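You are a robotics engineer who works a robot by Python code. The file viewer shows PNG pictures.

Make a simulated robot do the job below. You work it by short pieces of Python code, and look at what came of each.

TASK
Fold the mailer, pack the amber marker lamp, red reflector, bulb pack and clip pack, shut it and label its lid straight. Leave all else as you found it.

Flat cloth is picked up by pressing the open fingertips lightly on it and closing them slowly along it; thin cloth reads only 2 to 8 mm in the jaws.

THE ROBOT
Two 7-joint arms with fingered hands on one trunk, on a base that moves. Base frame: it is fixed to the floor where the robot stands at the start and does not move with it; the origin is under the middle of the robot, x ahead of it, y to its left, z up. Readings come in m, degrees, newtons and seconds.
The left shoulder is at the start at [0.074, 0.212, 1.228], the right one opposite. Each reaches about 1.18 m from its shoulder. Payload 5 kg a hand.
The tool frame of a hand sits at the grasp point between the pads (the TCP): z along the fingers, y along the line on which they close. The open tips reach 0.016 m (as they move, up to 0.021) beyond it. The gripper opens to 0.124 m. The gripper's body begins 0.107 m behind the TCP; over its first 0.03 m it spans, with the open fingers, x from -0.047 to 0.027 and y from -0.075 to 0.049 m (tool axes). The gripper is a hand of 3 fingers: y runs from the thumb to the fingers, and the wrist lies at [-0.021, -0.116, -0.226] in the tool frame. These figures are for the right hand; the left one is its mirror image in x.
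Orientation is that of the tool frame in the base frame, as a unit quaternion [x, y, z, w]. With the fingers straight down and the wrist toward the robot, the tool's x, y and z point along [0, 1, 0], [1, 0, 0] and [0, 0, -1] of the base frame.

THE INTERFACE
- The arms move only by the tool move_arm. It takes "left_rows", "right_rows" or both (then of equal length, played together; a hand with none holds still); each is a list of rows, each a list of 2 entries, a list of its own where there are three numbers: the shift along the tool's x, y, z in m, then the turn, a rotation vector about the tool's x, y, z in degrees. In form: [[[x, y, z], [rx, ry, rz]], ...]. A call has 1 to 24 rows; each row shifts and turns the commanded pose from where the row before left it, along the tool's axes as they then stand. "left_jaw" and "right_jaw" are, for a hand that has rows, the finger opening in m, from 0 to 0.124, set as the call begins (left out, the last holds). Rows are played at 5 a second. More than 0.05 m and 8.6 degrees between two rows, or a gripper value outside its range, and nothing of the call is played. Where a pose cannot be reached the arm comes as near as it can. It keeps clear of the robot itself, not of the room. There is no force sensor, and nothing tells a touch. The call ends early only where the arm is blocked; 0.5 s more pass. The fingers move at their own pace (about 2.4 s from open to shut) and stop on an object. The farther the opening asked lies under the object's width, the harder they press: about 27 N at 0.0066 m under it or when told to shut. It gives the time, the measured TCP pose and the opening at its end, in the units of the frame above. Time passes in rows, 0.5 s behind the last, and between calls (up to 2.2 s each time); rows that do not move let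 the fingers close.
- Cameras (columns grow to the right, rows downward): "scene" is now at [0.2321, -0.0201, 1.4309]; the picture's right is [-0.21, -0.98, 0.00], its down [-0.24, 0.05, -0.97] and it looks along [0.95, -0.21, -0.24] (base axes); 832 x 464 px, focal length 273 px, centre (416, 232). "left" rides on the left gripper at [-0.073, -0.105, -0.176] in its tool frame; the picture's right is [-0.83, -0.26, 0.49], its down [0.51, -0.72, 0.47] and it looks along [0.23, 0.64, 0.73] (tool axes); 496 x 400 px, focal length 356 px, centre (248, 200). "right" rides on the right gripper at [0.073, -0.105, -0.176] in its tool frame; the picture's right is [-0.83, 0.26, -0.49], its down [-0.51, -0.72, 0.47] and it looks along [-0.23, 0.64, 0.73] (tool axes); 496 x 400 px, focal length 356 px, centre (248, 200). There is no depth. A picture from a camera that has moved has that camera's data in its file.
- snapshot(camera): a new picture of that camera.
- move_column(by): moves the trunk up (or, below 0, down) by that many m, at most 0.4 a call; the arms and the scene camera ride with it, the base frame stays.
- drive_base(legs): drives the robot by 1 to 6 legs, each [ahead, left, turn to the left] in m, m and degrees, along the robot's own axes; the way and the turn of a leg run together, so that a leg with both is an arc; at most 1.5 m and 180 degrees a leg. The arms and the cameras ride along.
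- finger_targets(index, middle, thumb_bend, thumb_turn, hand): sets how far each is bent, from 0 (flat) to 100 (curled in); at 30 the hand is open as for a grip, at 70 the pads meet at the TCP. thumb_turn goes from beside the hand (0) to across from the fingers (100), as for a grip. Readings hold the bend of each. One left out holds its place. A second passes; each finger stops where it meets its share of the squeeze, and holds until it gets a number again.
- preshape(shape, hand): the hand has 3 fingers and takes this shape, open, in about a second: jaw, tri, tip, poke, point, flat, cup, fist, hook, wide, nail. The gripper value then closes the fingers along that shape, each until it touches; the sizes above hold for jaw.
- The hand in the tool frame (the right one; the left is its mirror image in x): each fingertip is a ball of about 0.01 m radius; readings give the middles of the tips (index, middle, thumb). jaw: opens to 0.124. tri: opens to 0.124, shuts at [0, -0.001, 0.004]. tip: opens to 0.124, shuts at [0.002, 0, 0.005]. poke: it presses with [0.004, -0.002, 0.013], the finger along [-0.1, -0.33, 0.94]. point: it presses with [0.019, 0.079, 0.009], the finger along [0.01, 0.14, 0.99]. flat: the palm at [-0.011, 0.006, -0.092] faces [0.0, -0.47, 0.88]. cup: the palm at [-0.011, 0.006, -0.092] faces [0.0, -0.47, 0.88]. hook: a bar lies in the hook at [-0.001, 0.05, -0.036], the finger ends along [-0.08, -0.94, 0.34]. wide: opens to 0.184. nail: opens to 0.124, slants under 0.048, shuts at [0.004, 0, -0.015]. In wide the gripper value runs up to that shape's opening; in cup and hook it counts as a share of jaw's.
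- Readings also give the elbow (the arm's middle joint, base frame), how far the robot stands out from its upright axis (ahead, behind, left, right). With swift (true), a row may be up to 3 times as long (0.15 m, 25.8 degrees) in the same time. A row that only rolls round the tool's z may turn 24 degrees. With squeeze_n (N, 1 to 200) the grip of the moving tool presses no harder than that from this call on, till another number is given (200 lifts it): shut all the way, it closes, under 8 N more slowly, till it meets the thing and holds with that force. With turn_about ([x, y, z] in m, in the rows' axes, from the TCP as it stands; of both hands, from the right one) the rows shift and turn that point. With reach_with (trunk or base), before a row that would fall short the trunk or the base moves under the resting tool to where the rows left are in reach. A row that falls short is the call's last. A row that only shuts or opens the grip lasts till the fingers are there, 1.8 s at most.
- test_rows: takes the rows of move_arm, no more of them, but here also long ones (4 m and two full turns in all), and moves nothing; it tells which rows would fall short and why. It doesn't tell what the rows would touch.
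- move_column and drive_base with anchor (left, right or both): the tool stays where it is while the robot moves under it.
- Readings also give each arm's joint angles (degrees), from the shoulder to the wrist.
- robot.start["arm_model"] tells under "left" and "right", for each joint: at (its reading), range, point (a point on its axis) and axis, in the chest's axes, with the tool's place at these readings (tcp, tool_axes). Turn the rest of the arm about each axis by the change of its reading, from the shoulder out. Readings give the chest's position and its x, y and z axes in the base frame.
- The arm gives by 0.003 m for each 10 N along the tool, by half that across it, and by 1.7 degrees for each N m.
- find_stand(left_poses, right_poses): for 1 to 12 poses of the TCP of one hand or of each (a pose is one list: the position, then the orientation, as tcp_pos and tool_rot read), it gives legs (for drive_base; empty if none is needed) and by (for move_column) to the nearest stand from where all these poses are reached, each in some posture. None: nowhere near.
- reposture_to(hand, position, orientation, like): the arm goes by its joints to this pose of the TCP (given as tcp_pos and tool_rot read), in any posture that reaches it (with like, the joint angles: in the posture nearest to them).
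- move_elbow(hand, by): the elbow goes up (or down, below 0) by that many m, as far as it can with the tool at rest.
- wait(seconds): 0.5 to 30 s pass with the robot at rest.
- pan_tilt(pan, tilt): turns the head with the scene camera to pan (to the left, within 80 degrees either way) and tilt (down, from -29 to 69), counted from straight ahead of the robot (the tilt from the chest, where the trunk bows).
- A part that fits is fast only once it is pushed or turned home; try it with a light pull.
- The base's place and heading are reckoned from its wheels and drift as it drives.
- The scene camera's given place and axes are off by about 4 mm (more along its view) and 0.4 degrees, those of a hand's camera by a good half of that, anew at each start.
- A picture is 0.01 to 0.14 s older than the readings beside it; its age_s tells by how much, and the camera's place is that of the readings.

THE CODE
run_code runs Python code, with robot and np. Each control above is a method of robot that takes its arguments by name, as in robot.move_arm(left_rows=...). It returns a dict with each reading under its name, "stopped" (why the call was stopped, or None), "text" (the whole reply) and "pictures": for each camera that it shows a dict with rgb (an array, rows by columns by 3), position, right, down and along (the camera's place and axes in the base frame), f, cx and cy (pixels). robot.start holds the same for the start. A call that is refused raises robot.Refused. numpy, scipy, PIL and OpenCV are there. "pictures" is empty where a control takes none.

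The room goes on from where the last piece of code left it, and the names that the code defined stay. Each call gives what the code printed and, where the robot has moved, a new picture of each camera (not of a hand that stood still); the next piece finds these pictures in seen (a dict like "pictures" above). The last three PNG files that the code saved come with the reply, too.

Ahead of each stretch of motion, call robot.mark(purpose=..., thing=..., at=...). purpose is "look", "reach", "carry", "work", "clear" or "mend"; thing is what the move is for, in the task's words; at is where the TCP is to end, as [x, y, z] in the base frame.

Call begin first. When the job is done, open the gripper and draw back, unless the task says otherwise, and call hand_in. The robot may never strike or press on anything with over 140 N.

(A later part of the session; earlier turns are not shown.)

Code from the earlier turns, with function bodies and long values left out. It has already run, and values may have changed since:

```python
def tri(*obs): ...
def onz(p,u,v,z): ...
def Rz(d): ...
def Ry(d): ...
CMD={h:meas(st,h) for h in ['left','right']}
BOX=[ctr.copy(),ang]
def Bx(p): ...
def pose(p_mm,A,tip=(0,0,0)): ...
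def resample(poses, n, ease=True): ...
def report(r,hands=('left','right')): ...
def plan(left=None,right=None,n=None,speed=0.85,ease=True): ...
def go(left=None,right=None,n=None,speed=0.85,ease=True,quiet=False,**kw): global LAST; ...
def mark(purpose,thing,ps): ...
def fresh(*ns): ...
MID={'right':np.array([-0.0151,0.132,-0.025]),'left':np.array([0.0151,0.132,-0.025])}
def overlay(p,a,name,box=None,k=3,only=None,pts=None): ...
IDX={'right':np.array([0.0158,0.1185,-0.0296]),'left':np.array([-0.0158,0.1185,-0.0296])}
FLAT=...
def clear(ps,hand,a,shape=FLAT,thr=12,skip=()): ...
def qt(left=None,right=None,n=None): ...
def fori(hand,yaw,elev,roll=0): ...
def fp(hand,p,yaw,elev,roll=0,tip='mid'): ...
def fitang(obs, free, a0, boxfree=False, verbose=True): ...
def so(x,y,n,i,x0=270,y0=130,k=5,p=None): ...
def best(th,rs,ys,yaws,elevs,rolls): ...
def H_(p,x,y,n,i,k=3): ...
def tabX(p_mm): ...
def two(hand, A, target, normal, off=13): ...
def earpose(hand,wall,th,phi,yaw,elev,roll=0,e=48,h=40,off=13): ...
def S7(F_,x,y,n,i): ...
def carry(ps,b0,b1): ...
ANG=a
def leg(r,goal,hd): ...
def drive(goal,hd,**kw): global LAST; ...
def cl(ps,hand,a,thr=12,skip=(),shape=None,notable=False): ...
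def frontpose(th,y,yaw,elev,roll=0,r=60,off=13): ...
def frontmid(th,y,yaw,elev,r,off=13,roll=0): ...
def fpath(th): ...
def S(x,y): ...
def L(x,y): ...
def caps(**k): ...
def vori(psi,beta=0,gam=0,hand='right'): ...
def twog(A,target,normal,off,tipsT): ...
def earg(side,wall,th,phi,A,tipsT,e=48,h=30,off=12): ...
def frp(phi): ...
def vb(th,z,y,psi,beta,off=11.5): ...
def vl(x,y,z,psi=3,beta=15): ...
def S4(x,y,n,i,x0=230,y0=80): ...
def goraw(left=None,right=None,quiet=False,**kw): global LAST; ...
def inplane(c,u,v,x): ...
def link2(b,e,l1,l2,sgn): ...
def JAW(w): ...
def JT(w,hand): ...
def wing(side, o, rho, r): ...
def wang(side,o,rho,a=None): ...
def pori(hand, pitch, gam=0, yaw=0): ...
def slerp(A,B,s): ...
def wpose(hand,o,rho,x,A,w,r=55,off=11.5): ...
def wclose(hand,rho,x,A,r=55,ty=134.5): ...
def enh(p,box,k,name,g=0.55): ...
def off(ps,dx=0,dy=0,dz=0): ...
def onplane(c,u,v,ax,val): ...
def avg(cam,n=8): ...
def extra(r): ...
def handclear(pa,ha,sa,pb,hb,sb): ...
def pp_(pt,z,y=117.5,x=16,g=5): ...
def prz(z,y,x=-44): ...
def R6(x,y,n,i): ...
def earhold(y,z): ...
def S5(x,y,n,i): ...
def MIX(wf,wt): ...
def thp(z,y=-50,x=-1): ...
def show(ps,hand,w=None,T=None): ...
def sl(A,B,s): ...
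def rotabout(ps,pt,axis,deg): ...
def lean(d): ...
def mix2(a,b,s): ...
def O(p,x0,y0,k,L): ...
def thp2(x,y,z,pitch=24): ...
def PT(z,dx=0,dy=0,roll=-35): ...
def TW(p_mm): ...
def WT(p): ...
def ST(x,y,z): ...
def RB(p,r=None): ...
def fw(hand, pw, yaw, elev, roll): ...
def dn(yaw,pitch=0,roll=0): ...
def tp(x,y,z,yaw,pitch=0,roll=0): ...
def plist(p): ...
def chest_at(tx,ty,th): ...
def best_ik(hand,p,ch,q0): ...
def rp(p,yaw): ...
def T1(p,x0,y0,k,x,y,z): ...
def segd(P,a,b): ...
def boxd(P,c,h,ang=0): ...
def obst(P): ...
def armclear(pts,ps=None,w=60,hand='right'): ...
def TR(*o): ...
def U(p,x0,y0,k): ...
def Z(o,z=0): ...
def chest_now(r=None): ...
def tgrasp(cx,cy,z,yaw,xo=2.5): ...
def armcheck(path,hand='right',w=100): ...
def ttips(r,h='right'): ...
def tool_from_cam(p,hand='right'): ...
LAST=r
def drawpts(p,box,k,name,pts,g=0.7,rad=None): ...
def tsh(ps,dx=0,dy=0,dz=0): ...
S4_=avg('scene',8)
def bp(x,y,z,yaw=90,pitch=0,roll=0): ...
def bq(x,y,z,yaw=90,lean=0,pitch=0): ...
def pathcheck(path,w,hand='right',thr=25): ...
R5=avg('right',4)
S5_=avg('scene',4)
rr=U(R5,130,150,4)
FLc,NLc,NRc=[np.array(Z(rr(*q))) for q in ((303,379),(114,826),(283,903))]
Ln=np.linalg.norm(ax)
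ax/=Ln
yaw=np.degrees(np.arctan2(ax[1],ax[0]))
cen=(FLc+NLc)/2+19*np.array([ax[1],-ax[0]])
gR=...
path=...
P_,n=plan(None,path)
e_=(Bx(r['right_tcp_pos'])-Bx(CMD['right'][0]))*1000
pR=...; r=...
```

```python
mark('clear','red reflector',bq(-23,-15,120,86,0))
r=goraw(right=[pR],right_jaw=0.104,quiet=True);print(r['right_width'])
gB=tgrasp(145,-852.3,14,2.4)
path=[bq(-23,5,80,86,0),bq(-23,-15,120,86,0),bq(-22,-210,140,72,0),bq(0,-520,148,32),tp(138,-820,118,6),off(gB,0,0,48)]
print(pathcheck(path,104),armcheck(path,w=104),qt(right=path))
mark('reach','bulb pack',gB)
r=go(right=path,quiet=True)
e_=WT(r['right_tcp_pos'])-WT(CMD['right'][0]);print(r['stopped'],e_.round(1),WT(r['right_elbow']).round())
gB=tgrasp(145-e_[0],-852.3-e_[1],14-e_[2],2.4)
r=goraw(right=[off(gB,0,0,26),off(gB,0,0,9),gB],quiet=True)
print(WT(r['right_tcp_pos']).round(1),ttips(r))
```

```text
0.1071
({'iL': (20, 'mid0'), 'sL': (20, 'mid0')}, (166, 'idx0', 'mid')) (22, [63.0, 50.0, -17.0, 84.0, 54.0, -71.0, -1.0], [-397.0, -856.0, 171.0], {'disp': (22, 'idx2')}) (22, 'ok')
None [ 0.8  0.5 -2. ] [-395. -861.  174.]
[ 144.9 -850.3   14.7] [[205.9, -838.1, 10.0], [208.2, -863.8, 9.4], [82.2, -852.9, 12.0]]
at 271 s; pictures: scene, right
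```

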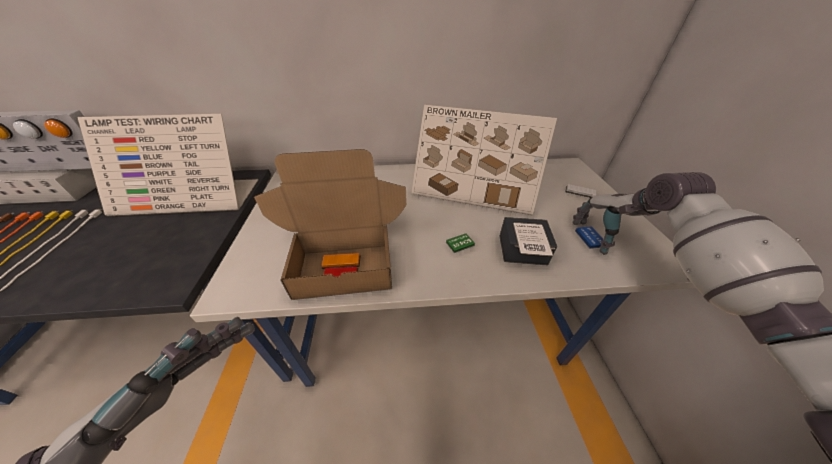

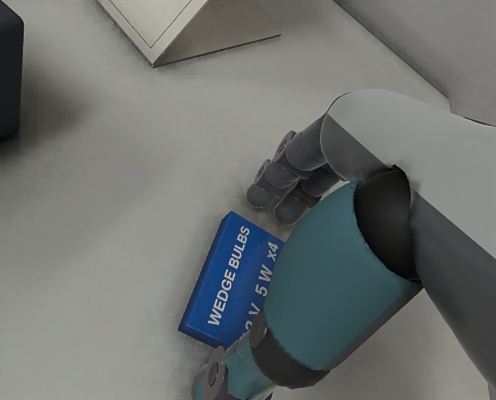

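```python
r=goraw(right=[gB],right_jaw=0.05,squeeze_n=12,quiet=True);print(r['right_width'],ttips(r))
pB=bq(-26,6,25.5,86,0)
if 0.068<r['right_width']<0.084:
    mark('carry','bulb pack',pB)
    path=[off(gB,0,0,10),off(gB,0,0,45),tp(138,-820,120,6),bq(-5,-540,152,34),bq(-24,-210,142,74,0),bq(-26,-15,120,86,0),bq(-26,5,80,86,0),bq(-26,6,50,86,0)]
    print(pathcheck(path+[pB],100),armcheck(path,w=80),qt(right=path))
    P_,n=plan(None,path[1:],None);
    Ps=[path[0]]+resample([path[0]]+path[1:],23)
    r=goraw(right=Ps,quiet=True)
    print(r['stopped'],r['right_width'],(Bx(r['right_tcp_pos'])*1000).round(1))
    e_=(Bx(r['right_tcp_pos'])-Bx(CMD['right'][0]))*1000
    if r['right_width']>0.068 and not r['stopped']:
        pB=off(pB,-e_[0],-e_[1],-e_[2])
        r=goraw(right=[off(pB,0,0,12),off(pB,0,0,3),pB],quiet=True);print((Bx(r['right_tcp_pos'])*1000).round(1))
```

```text
0.0722 [[189.7, -840.8, 9.8], [191.1, -864.4, 11.7], [98.4, -852.1, 10.8]]
({'iL': (19, 'mid0'), 'sL': (19, 'mid0')}, (165, 'idx0', 'mid')) (23, [78.0, 8.0, -51.0, 89.0, 67.0, -84.0, -34.0], [-201.0, -552.0, 119.0], {'disp': (28, 'idx2')}) (23, 'ok')
None 0.0716 [-25.    6.4  50.2]
[-26.   8.  29.]
at 279 s; pictures: scene, right
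```

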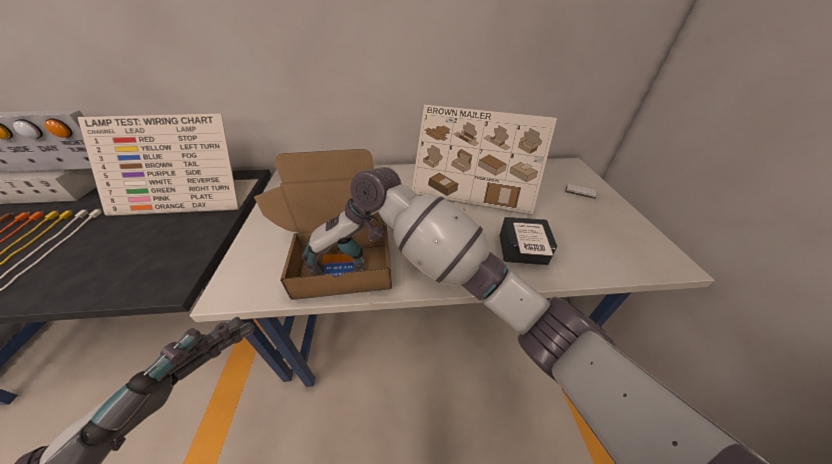

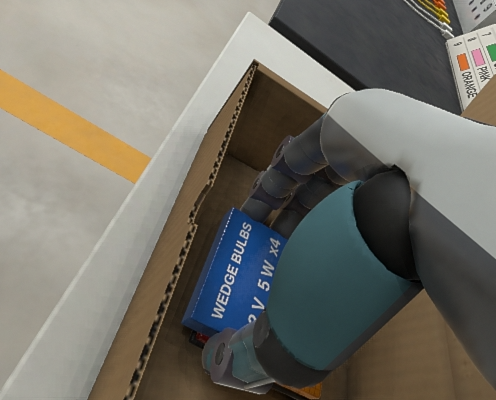

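```python
mark('clear','bulb pack',bq(-26,-15,120,86,0))
pB2=off(pB,0,0,3)
r=goraw(right=[pB2,pB2,pB2],right_jaw=0.092,quiet=True);print(r['right_width'])
gC=tgrasp(152.4,-457,14,21)
path=[bq(-26,5,80,86,0),bq(-26,-15,120,84,0),bq(-20,-170,135,58,0),tp(130,-440,105,26),off(gC,0,0,48)]
print(pathcheck(path,92),armcheck(path,w=92),qt(right=path))
for yaw in (0,10,20): print(yaw,cl(bq(-14,4,40,yaw),'right',ANG,shape=JAW(66),thr=25,notable=True)[:3])
```

```text
0.0898
({'dR': (-3, 'mid0')}, (163, 'idx0', 'mid')) (14, [69.0, 30.0, -34.0, 101.0, 41.0, -81.0, 13.0], [-294.0, -727.0, 107.0], {'disp': (80, 'fa18')}) (14, 'ok')
0 [(-2, 'th1', 'front'), (1, 'th2', 'front'), (9, 'mid0', 'back')]
10 [(-1, 'th1', 'front'), (2, 'th2', 'front'), (8, 'mid0', 'back')]
20 [(-1, 'th1', 'front'), (3, 'th2', 'front'), (8, 'mid0', 'back')]
at 280 s; pictures: scene, right
```

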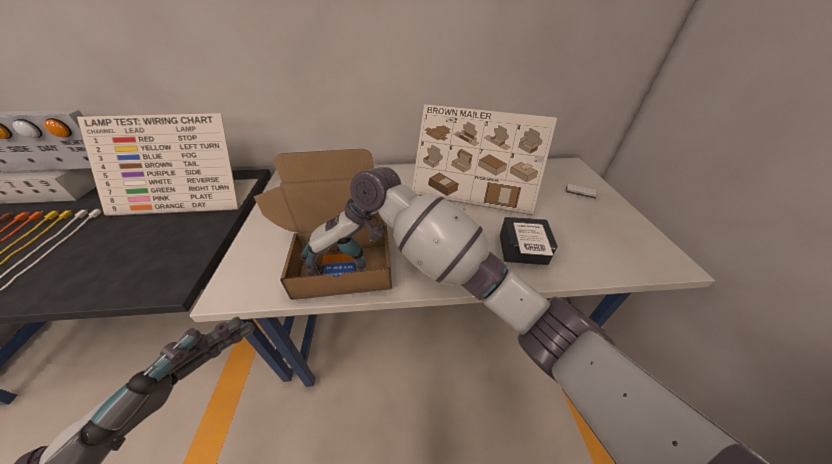

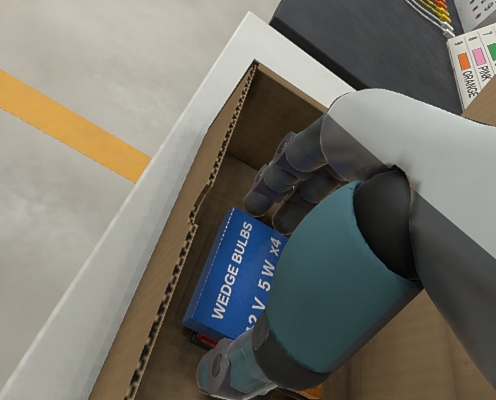

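```python
path=[bq(-26,5,80,86,0),bq(-28,-15,120,85,0),bq(-40,-190,130,62,0),bq(-10,-290,120,36),tp(140,-450,95,23),off(gC,0,0,48)]
pc_=pathcheck(path,92);print(pc_,armcheck(path,w=92),qt(right=path))
if all(v[0]>14 for v in pc_[0].values()):
    mark('reach','clip pack',gC)
    P_,n=plan(None,path)
    r=goraw(right=P_['right'][:4],quiet=True) if False else None
    r=go(right=path,quiet=True,right_jaw=0.088)
    e_=WT(r['right_tcp_pos'])-WT(CMD['right'][0]);print(r['stopped'],e_.round(1),WT(r['right_elbow']).round())
    R6=avg('right',3);enh(R6,(130,180,330,400),4,'r.png',0.7)
    enh(avg('scene',4),(260,200,420,310),6,'s.png',0.7)
```

```text
({'dR': (24, 'mid0')}, (163, 'idx0', 'mid')) (15, [69.0, 30.0, -34.0, 101.0, 41.0, -81.0, 13.0], [-294.0, -727.0, 106.0], {'disp': (80, 'fa18')}) (15, 'ok')
None [2.  1.1 0.9] [-294. -727.  107.]
at 284 s; pictures: scene, right, r.png, s.png
```

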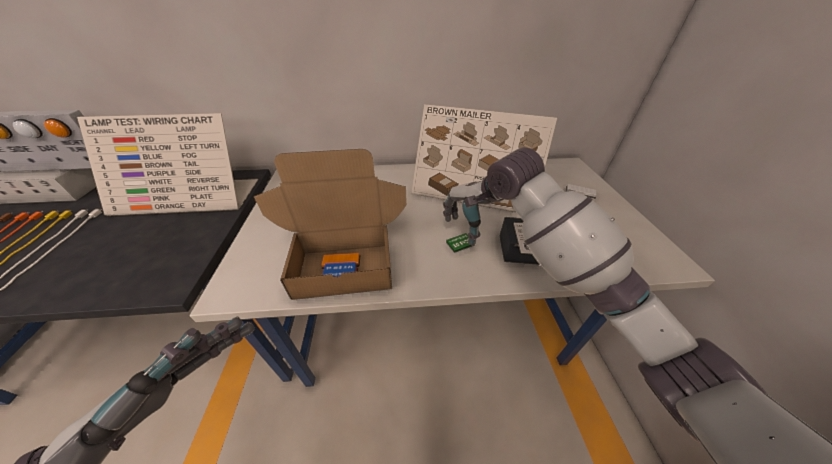

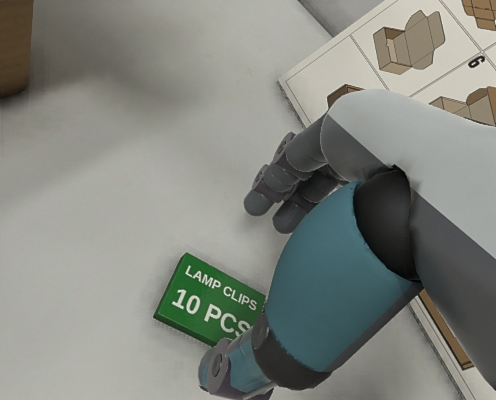

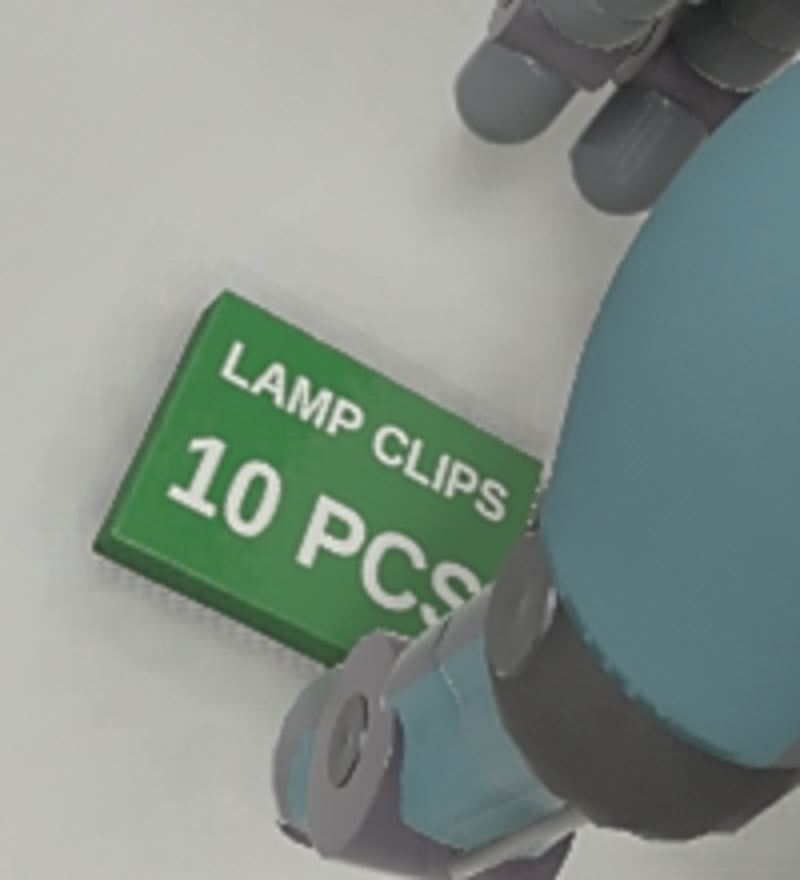

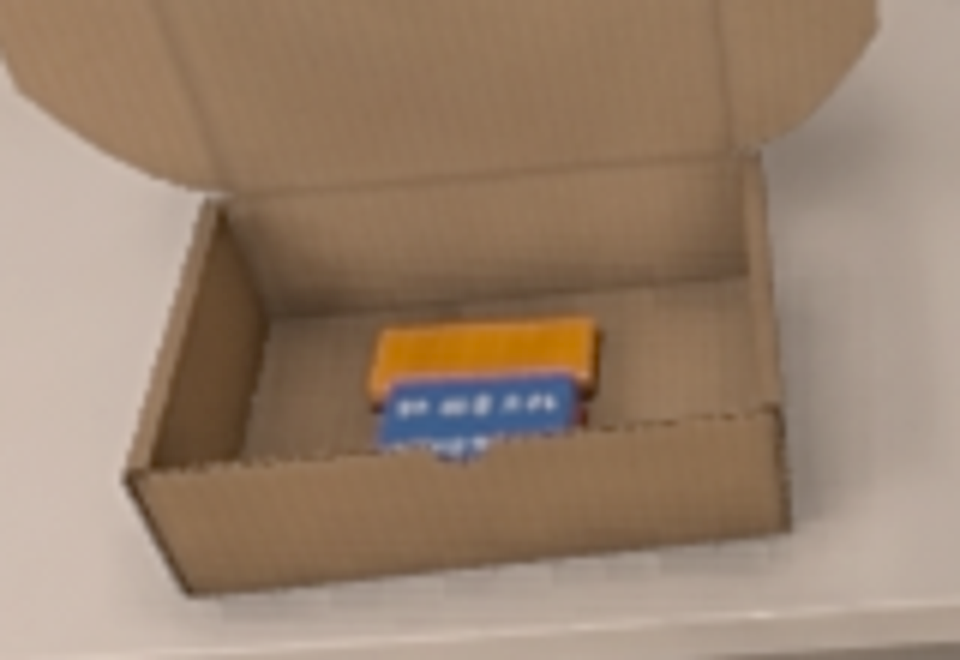

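```python
rr=U(R6,130,180,4)
a_,b_,c_=[np.array(Z(rr(*q),.010)) for q in ((226,290),(541,463),(110,537))];print(a_,b_,c_,Z(rr(93,548)))
cen=(b_+c_)/2;d_=a_-c_;yaw=np.degrees(np.arctan2(d_[1],d_[0]));print(cen,yaw,np.linalg.norm(d_))
gC=tgrasp(cen[0]-e_[0],cen[1]-e_[1],14-e_[2],yaw)
r=goraw(right=[off(gC,0,0,26),off(gC,0,0,9),gC],right_jaw=0.074,quiet=True)
print(WT(r['right_tcp_pos']).round(1),ttips(r))
r=goraw(right=[gC],right_jaw=0.02,squeeze_n=12,quiet=True);print(r['right_width'],ttips(r))
pC=bq(-21,6,41,78,0)
if 0.036<r['right_width']<0.052:
    mark('carry','clip pack',pC)
    path=[off(gC,0,0,10),off(gC,0,0,45),tp(140,-450,98,23),bq(-10,-290,124,36),bq(-36,-180,132,60,0),bq(-22,-12,118,78,0),bq(-21,5,85,78,0),bq(-21,6,64,78,0)]
    print(pathcheck(path+[pC],66),armcheck(path,w=50),qt(right=path))
    Ps=[path[0]]+resample([path[0]]+path[1:],16)
    r=goraw(right=Ps,quiet=True)
    print(r['stopped'],r['right_width'],(Bx(r['right_tcp_pos'])*1000).round(1))
    e_=(Bx(r['right_tcp_pos'])-Bx(CMD['right'][0]))*1000
    if r['right_width']>0.036 and not r['stopped']:
        pC=off(pC,-e_[0],-e_[1],-e_[2])
        r=goraw(right=[off(pC,0,0,11),off(pC,0,0,3),pC],quiet=True);print((Bx(r['right_tcp_pos'])*1000).round(1))
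```

```text
[ 162.6 -420. ] [ 187.2 -485.2] [ 117.2 -436.8] [117.8, -436.6]
[ 152.2 -461. ] 20.30669378821078 48.408676908174215
[ 150.  -458.4   15.5] [[188.7, -434.2, 11.1], [199.0, -457.4, 10.2], [106.9, -474.5, 11.0]]
0.0473 [[176.9, -438.5, 10.8], [185.0, -461.7, 11.0], [117.7, -469.6, 11.8]]
({}, (178, 'idx0', 'mid')) (15, [78.0, 9.0, -50.0, 92.0, 63.0, -83.0, -25.0], [-201.0, -555.0, 117.0], {'disp': (68, 'fa12')}) (15, 'ok')
None 0.042 [-20.2   8.9  64.8]
[-22.5   6.2  43.4]
at 290 s; pictures: scene, right
```

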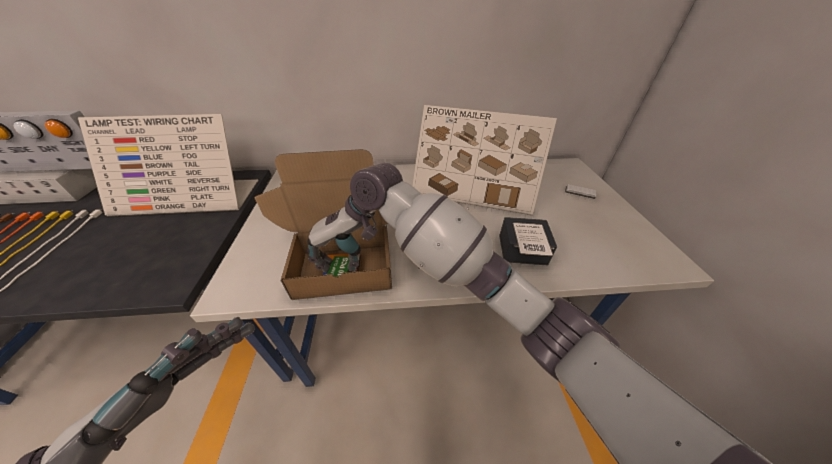

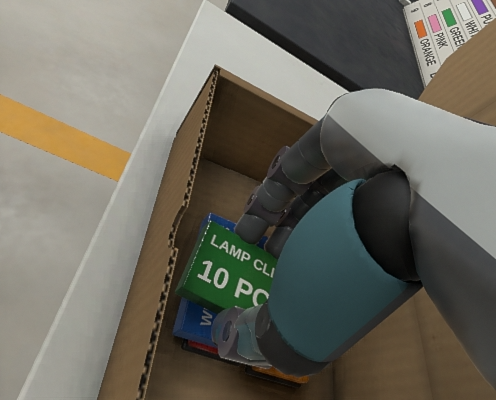

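```python
HG=np.array([77.,0,79])
def lidR(lam): return Ry(-lam)
def flapO(hand,gam,el,roll): return fori(hand,-gam if hand=='left' else gam,el,roll)
def flap_pose(hand,phi,lam,gam=15,el=-35,roll=-90,c=15,s=82,extra=0):
    # pose with the middle finger on the flap's edge (or, late, its tip on the face); built with the lid upright, then turned about the lid's hinge
    sy=1 if hand=='left' else -1
    A=flapO(hand,gam,el,roll);Ab=Rz(-BOX[1])@A
    g=np.radians(gam);p_=np.array([-np.sin(g),-sy*np.cos(g),0]);eh=np.array([np.cos(g),-sy*np.sin(g),0])
    ph=np.radians(phi);f=np.array([-np.sin(ph),sy*np.cos(ph),0]);m=np.array([np.cos(ph),sy*np.sin(ph),0])
    C0=HG+[0,sy*110,s]
    if phi<=90-gam: tip=C0+70*f-p_*(11.5+extra)+eh*c
    else: tip=C0+(70-c-10*np.radians(phi-90+gam))*f+m*(11.5+extra)
    R=lidR(lam);tip=HG+R@(tip-HG)
    return pose(tip,Rz(BOX[1])@R@Ab,MID[hand])
print(lidR(30)@[0,0,1])
for h in ('left','right'):
    for roll in (-90,-86,-94):
        p=flap_pose(h,90,0,roll=roll);print(h,roll,show(p,h,T=[IDX[h],MID[h]]))
def fang(phi,lam,tau=0): return dict(ANG,dL=phi,dR=phi,lid=lam,tuck=tau)
for phi,lam in ((0,0),(20,6),(50,6),(75,6),(97,6),(97,25),(97,43)):
    p=flap_pose('left',phi,lam);print(phi,lam,show(p,'left',T=[IDX['left'],MID['left']]),cl(p,'left',fang(phi,lam),thr=14))
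```

```text
[-0.5        0.         0.8660254]
left -90 [[30.0, 118.0, 194.0], [25.0, 122.0, 161.0]]
left -86 [[29.0, 116.0, 194.0], [25.0, 122.0, 161.0]]
left -94 [[31.0, 120.0, 194.0], [25.0, 122.0, 161.0]]
right -90 [[30.0, -118.0, 194.0], [25.0, -122.0, 161.0]]
right -86 [[29.0, -116.0, 194.0], [25.0, -122.0, 161.0]]
right -94 [[31.0, -120.0, 194.0], [25.0, -122.0, 161.0]]
0 0 [[100.0, 183.0, 194.0], [94.0, 187.0, 161.0]] [(1, 'mid', 'dL'), (2, 'idx', 'dL')]
20 6 [[64.0, 179.0, 194.0], [62.0, 183.0, 160.0]] [(1, 'mid', 'dL'), (2, 'idx', 'dL')]
50 6 [[34.0, 158.0, 191.0], [32.0, 162.0, 157.0]] [(1, 'mid', 'dL'), (2, 'idx', 'dL')]
75 6 [[20.0, 132.0, 189.0], [19.0, 135.0, 155.0]] [(-1, 'idx', 'dL'), (1, 'mid', 'dL')]
97 6 [[18.0, 111.0, 189.0], [17.0, 115.0, 155.0]] [(-3, 'idx', 'dL'), (1, 'mid', 'dL')]
97 25 [[-14.0, 111.0, 164.0], [-5.0, 115.0, 131.0]] [(-3, 'idx', 'dL'), (1, 'mid', 'dL')]
97 43 [[-36.0, 111.0, 131.0], [-17.0, 115.0, 103.0]] [(-3, 'idx', 'dL'), (1, 'mid', 'dL'), (8, 'mid', 'oL'), (9, 'mid', 'sL'), (10, 'mid', 'front'), (11, 'mid', 'eFL')]
at 290 s; pictures: none, as the robot has not moved
```

```python
RL=-95
def FP(hand,phi,lam,**k): return flap_pose(hand,phi,lam,roll=RL,**k)
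def pcheck(hand,path,shape,a=None,thr=25,start=None):
    P_=resample([start or CMD[hand]]+path,24,False);best={}
    for p in P_:
        for d,a_,b_ in clear(p,hand,a or ANG,shape,thr,('base',)):
            if b_ not in best or d<best[b_][0]: best[b_]=(d,a_)
    return best
EDGE=-105
hovR=off(FP('right',0,0,extra=30),-70,0,12);hovL=off(FP('left',0,0,extra=30),-70,0,5)
cR=CMD['right']
outR=[off(cR,0,0,45),off(cR,-4,-15,85),(off(cR,-35,-150,110)[0],slerp(cR[1],hovR[1],0.35)),hovR]
print((Bx(hovR[0])*1000).round(),pcheck('right',outR,JAW(66)),qt(right=outR),armcheck(outR,w=66))
print(pcheck('left',[hovL],FLAT),qt(left=[hovL]))
seqs={h:[hv,FP(h,0,0,extra=10)]+[FP(h,ph,min(6,ph/2)) for ph in (0,10,20,35,50,65,80,97)]+[FP(h,97,l) for l in (15,25,35,43)] for h,hv in (('left',hovL),('right',hovR))}
print(qt(left=seqs['left']),qt(right=outR[:-1]+seqs['right']))
for h,q0 in (('right',LAST['right_joint angles']),('left',LAST['left_joint angles'])):
    q=np.array(q0);P_=resample([CMD[h]]+(outR[:-1] if h=='right' else [])+seqs[h],40,False);Q=[]
    for p in P_:
        q,e,pts=best_ik(h,p,chest_now(),q);Q.append(q)
    print(h,np.min(Q,0).round(),np.max(Q,0).round(),WT(pts[3]).round(),WT(pts[5]).round(),armclear(pts))
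```

```text
[ -60. -155.  251.] {} (22, 'ok') (22, [52.0, 10.0, -11.0, 127.0, 46.0, -88.0, 98.0], [-359.0, -579.0, -8.0], {})
{} (9, 'ok')
(19, 'ok') (24, 'ok')
right [ 27.   6. -50.  92.  29. -87. -25.] [ 81.  22. -12. 132.  73. -15.  99.] [-563. -636.  -45.] [-213. -388.   65.] {}
left [ -7.  16.   9. 120.  60. -72.  14.] [ 35.  49.  41. 137. 109. -18.  99.] [-674.  155.    0.] [-240.   93.   65.] {}
at 290 s; pictures: scene
```

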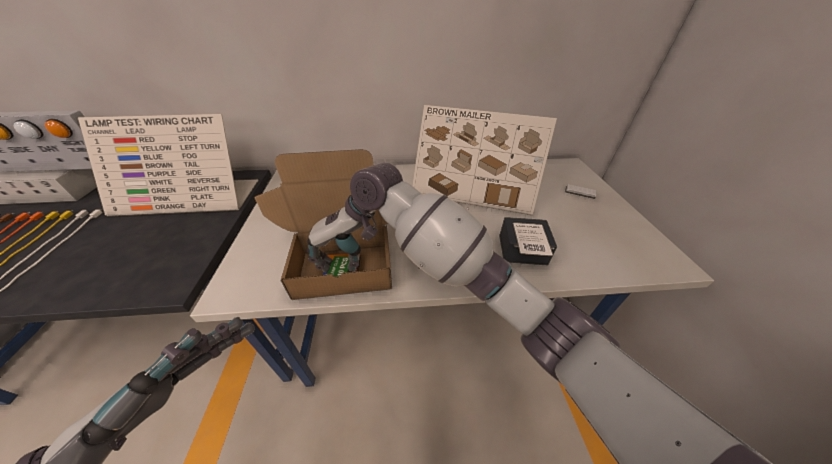

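```python
mark('clear','clip pack',outR[1])
pC2=off(cR,0,0,2.5)
r=goraw(right=[pC2]*3,right_jaw=0.064,quiet=True);print(r['right_width'])
mark('reach','mailer dust flaps',FP('right',0,0))
Pr,n=plan(None,outR);Pl,_=plan([hovL],None,14)
r=goraw(left=[CMD['left']]*(n-14)+Pl['left'],right=Pr['right'],quiet=True)
Rj=avg('right',3)
r=robot.preshape(shape='flat',hand='right');LAST=r;report(r)
S6=avg('scene',6);R6=avg('right',3);L6=avg('left',3)
overlay(S6,ANG,'s.png',box=(220,100,500,320),k=4)
overlay(R6,ANG,'r.png',k=2);overlay(L6,ANG,'l.png',k=2)
```

```text
0.0596
t 297.5 stopped None
left tcp [-59.4 156.7 242.8] err [ 0.2  1.4 -1.6] [-0.3  0.2 -0. ] w 0.0001 flat [0.0, 0.0, 70.0, 0.0]
   tips [[39.4, 216.9, 198.0], [31.9, 217.1, 164.6], [14.2, 228.0, 259.3]] tool [[-0.0162, 0.1194, -0.0295], [0.0153, 0.1315, -0.024], [-0.051, 0.0694, -0.058]]
   q [22.8, 49.4, 22.8, 126.5, 79.0, -65.5, 93.7] elb [0.2604, 0.5978, 0.9242]
right tcp [ -58.5 -154.5  251.6] err [1.1 0.8 0.2] [-0.  -0.3  0.2] w 0.1189 flat [2.0, 2.0, 34.0, 19.0]
   tips [[38.2, -210.9, 207.4], [30.4, -210.9, 174.1], [15.8, -221.0, 274.6]] tool [[0.0161, 0.1162, -0.0268], [-0.0155, 0.128, -0.0212], [0.0571, 0.0647, -0.0549]]
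   q [53.0, 13.1, -13.1, 127.1, 47.4, -86.5, 100.2] elb [0.5623, -0.2747, 0.8161]
at 298 s; pictures: scene, right, left, s.png, r.png, l.png
```

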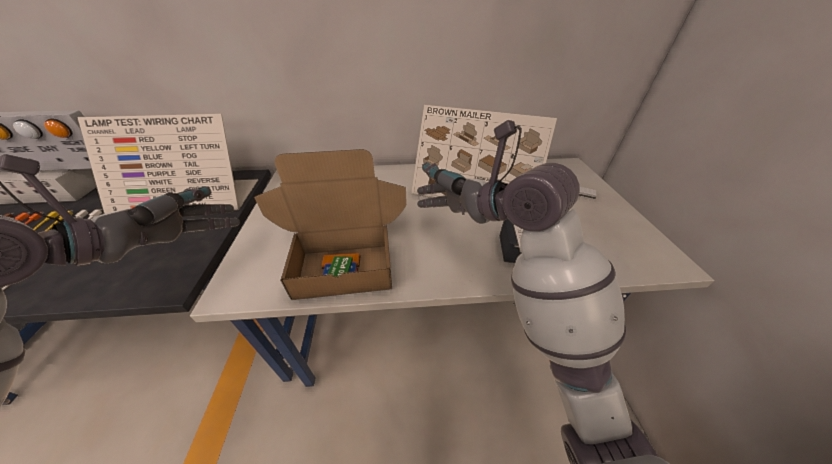

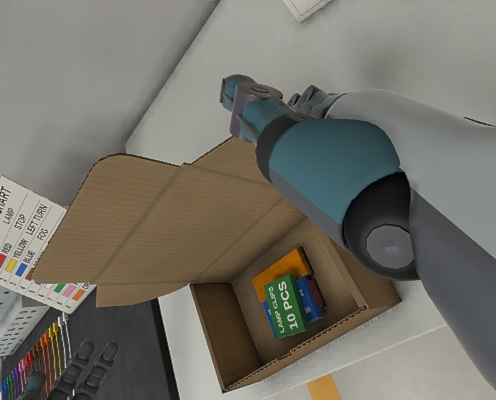

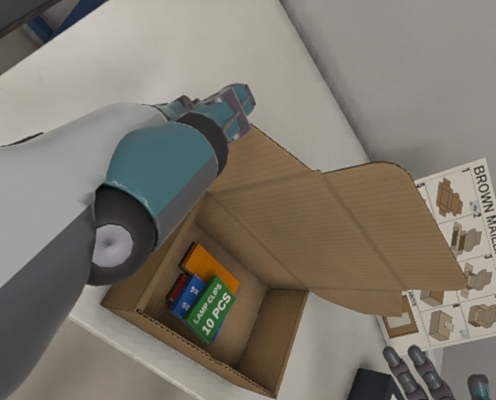

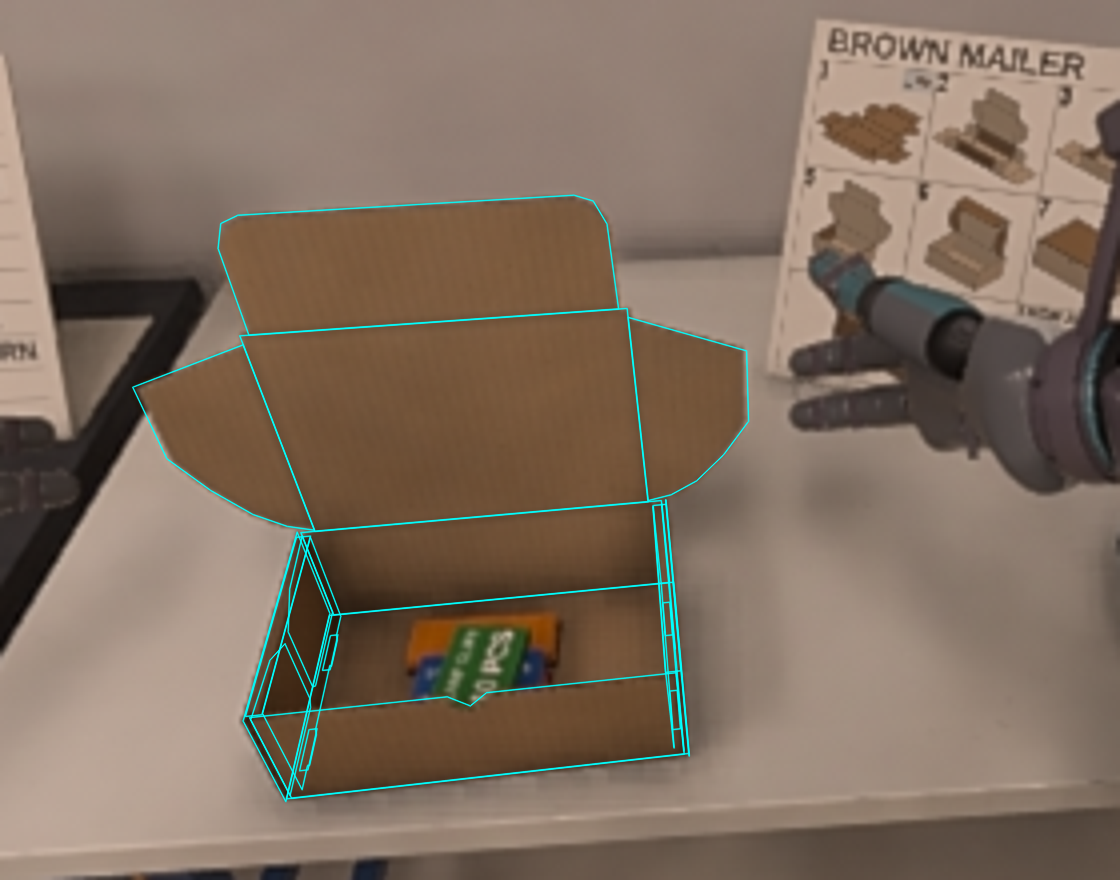

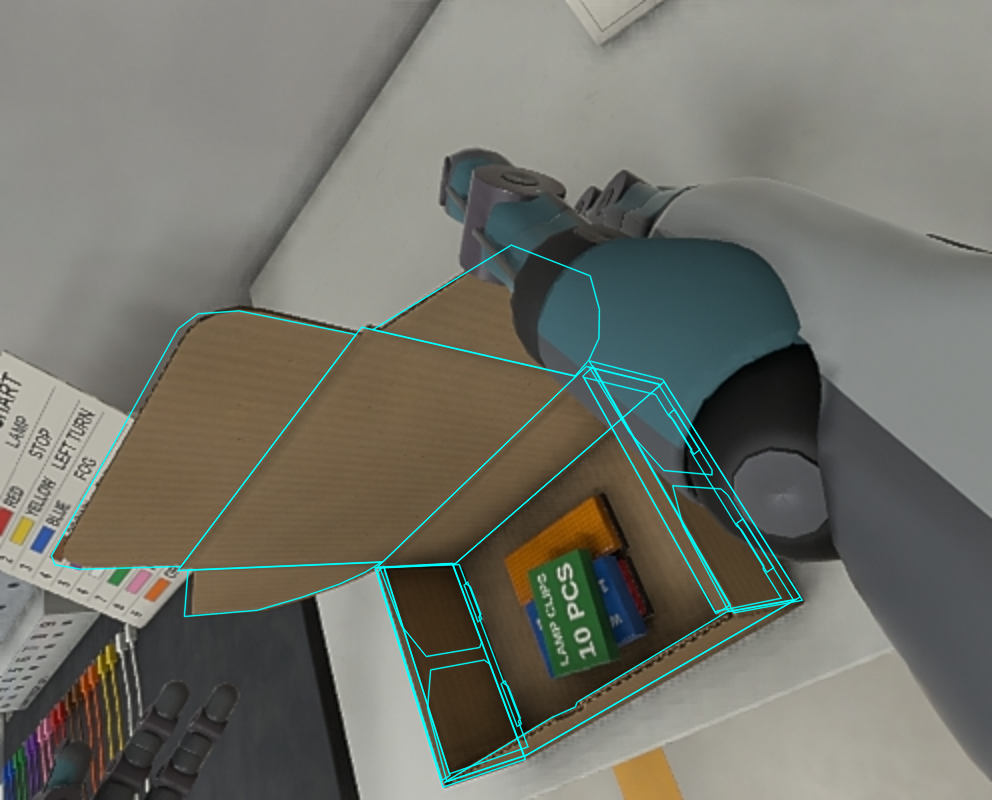

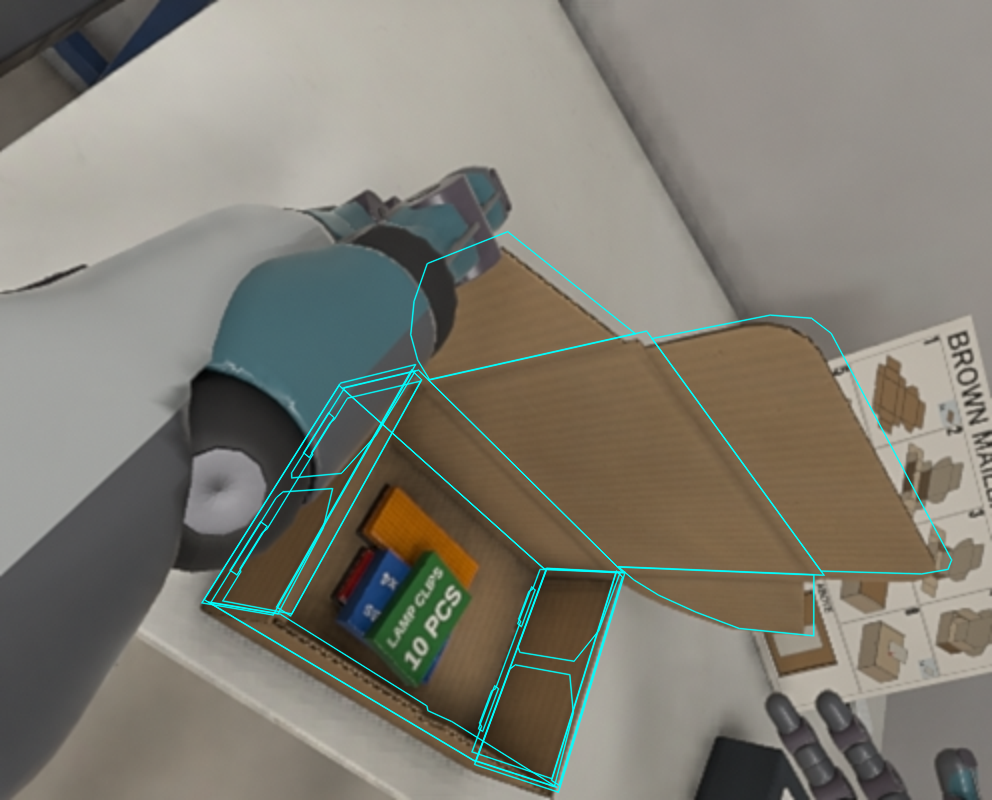

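```python
R6=avg('right',10);L6=avg('left',10)
enh(R6,(180,265,340,400),7,'r.png',0.45)
enh(L6,(170,270,320,400),7,'l.png',0.45)
```

```text
at 298 s; pictures: r.png, l.png
```

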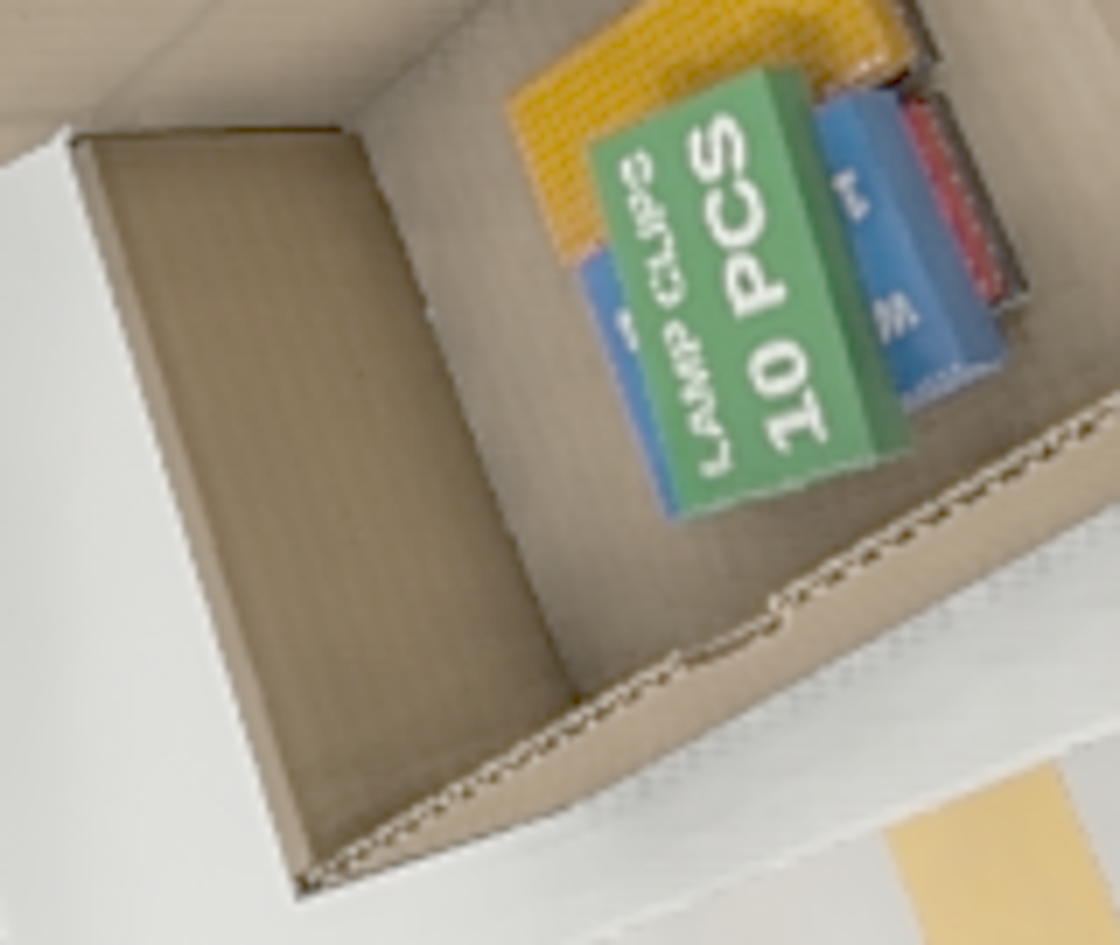

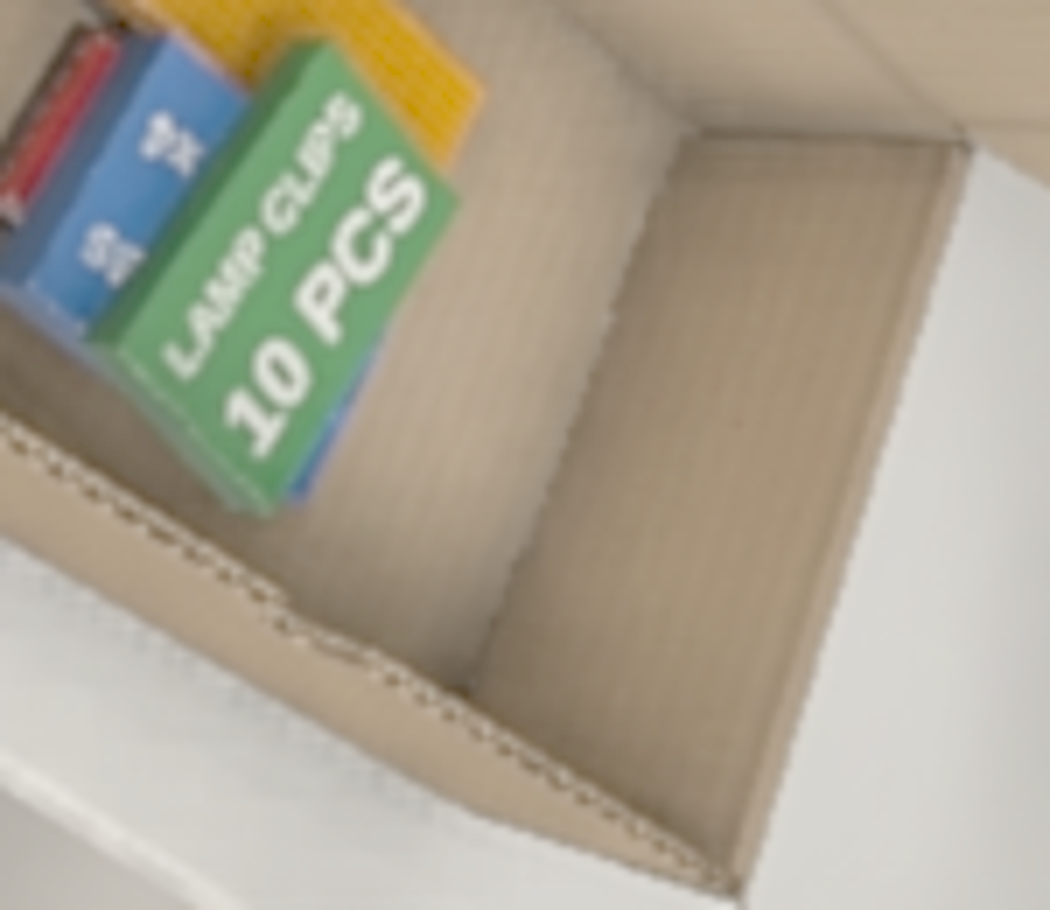

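```python
ra=U(R6,180,265,7);la=U(L6,170,270,7)
def TB(*o):
    x,e=tri(*o);return (Bx(x)*1000).round(1).tolist(),np.round(np.array(e)*1000,1).tolist()
print('clip',TB(ra(680,520),la(108,350)),TB(ra(877,462),la(272,512)),TB(ra(590,148),la(325,38)),TB(ra(760,67),la(458,203)))
enh(R6,(0,110,420,400),3,'r.png',0.7);enh(L6,(80,110,496,400),3,'l.png',0.7)
```

```text
clip ([-53.0, 34.1, 36.2], [1.8, 1.8]) ([-61.8, -12.9, 36.7], [0.8, 0.8]) ([15.0, 19.4, 35.2], [1.5, 1.5]) ([6.0, -26.5, 36.0], [2.1, 2.1])
at 298 s; pictures: r.png, l.png
```

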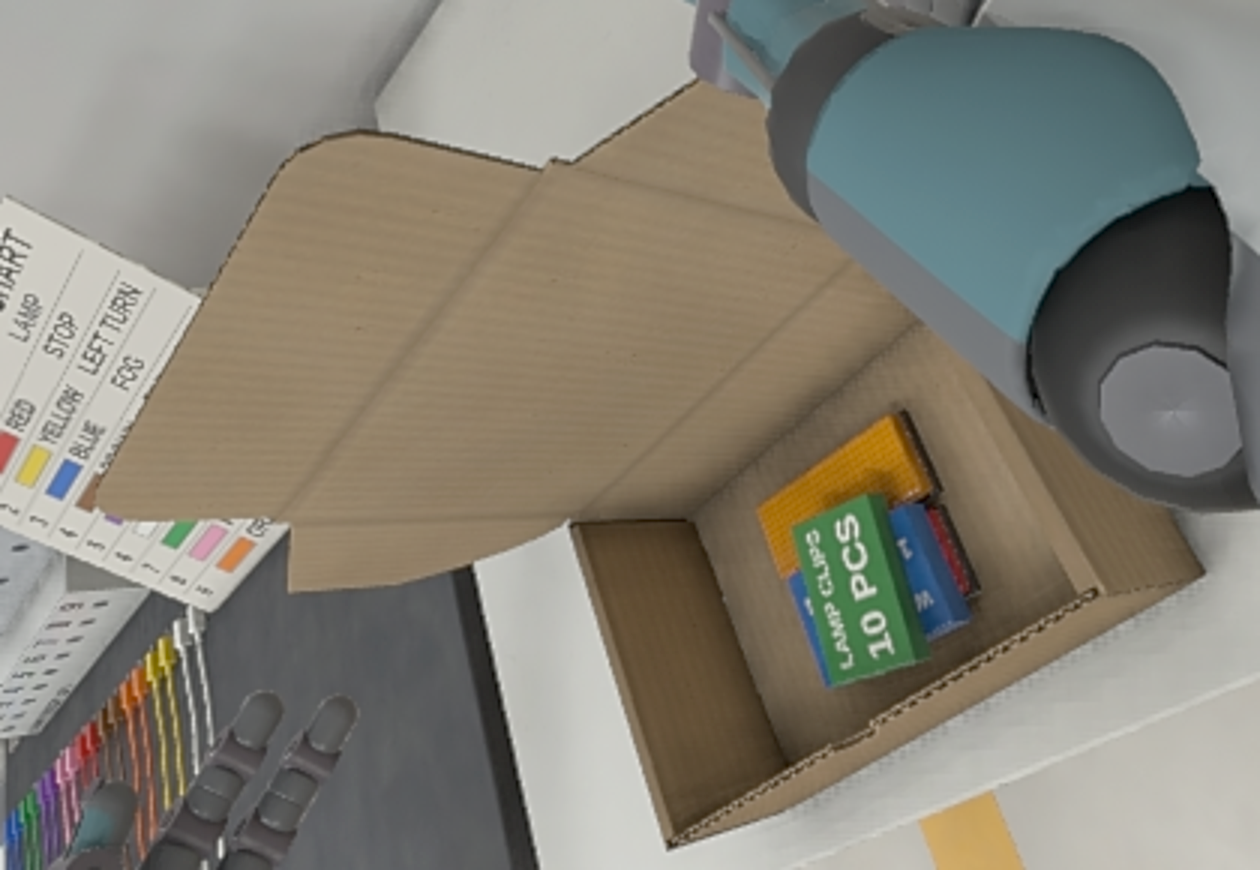

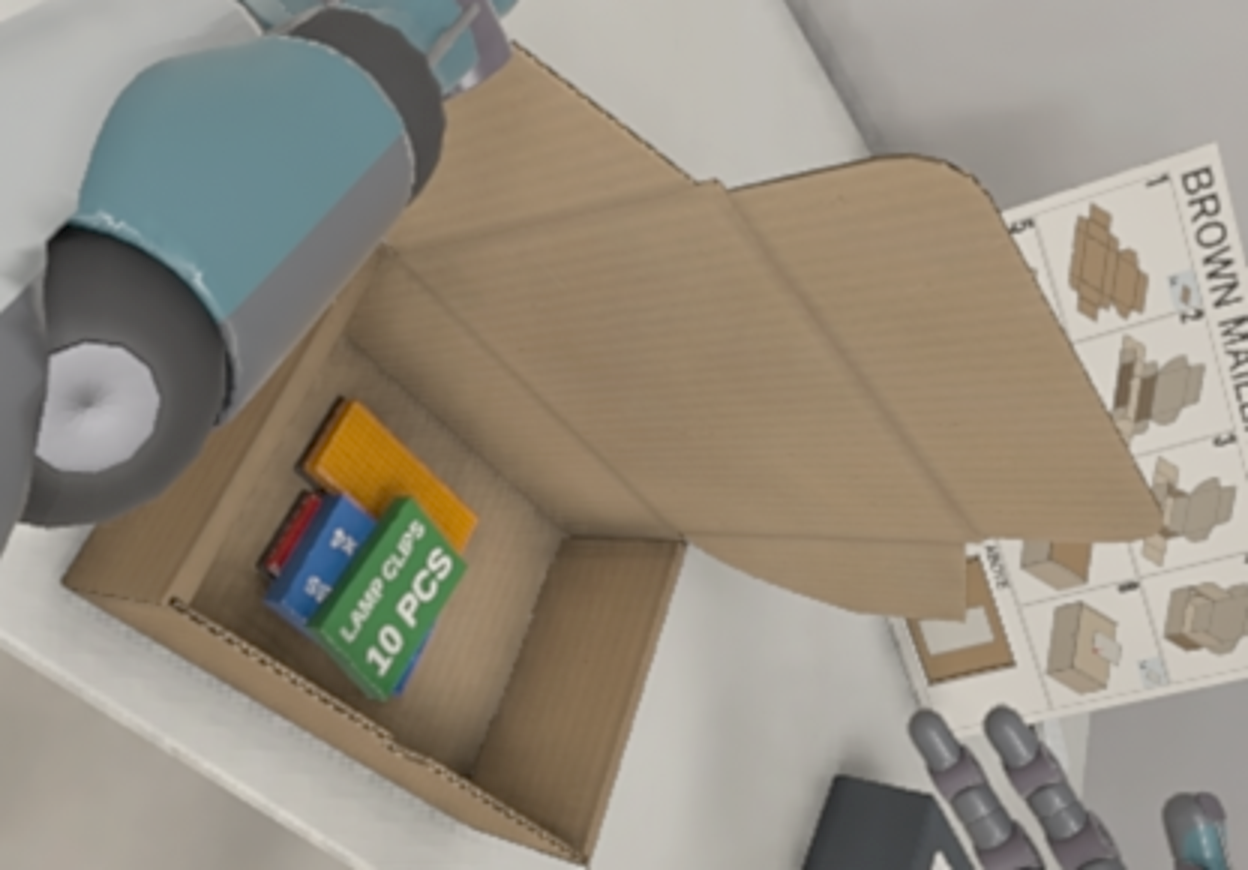

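```python
obs=O(R6,0,110,3,[(552,158,'lid',2),(288,523,'lid',1),(290,592,'dL',5),(670,848,'oL',1),(1203,572,'oR',0),(1097,592,'front',5),(571,522,'oL',2)])
obs+=O(L6,80,110,3,[(720,182,'lid',1),(980,541,'lid',2),(965,620,'dR',5),(513,42,'dL',5),(587,864,'oR',1),(63,580,'oL',0),(170,601,'front',1),(686,541,'oR',2)])
obs+=O(S4_,240,120,6,[(313,1078,'front',0),(258,958,'front',1),(890,888,'front',5),(900,1011,'front',6),(240,382,'lid',1),(822,344,'lid',2),(81,463,'dL',5),(995,403,'dR',5)])
a1,b1=fitang(obs,['lid','dR','dL','tuck'],dict(ANG),boxfree=True)
BOX[:]=b1;ANG.update(a1)
ph=[0,8,17,28,40,52,64,76,87,97];la_=[0,3,5,6,6,6,6,6,6,6]
def seq(h,p0):
    return [off(FP(h,p0,0,extra=20),-40,0,4),off(FP(h,p0,0,extra=13),-10,0,1),FP(h,p0,0,extra=7)]+[FP(h,max(p,p0),l) for p,l in zip(ph,la_)]
SL,SR=seq('left',max(0,ANG['dL'])),seq('right',max(0,ANG['dR']))
print([cl(p,'left',ANG,thr=8) for p in SL[:3]],[cl(p,'right',ANG,thr=8) for p in SR[:3]])
print(qt(left=SL,right=SR))
```

```text
{'lid': np.float64(0.0), 'dR': np.float64(2.9), 'dL': np.float64(1.2), 'tuck': np.float64(-0.0), 'dx': np.float64(-2.4), 'dy': np.float64(-1.6), 'rot': np.float64(-0.2)} res [-1.2  2.2 -6.4  2.  -3.6  3.9 -1.1  1.9  2.4  1.2  0.1  0.6 -2.1 -0.   3.3 -1.7  5.3  0.6  5.7  0.9  1.6 -2.4  3.1  0.6 -0.4  0.   3.2 -1.1  3.7 -2.1  0.7
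  0.4 -0.7  0.2  1.   0.9  1.3  0.7  0.1  0.6  0.3  0.3 -0.7  0.7  1.4 -0. ]
[[], [], []] [[], [], []]
(6, 'ok')
at 298 s; pictures: scene
```

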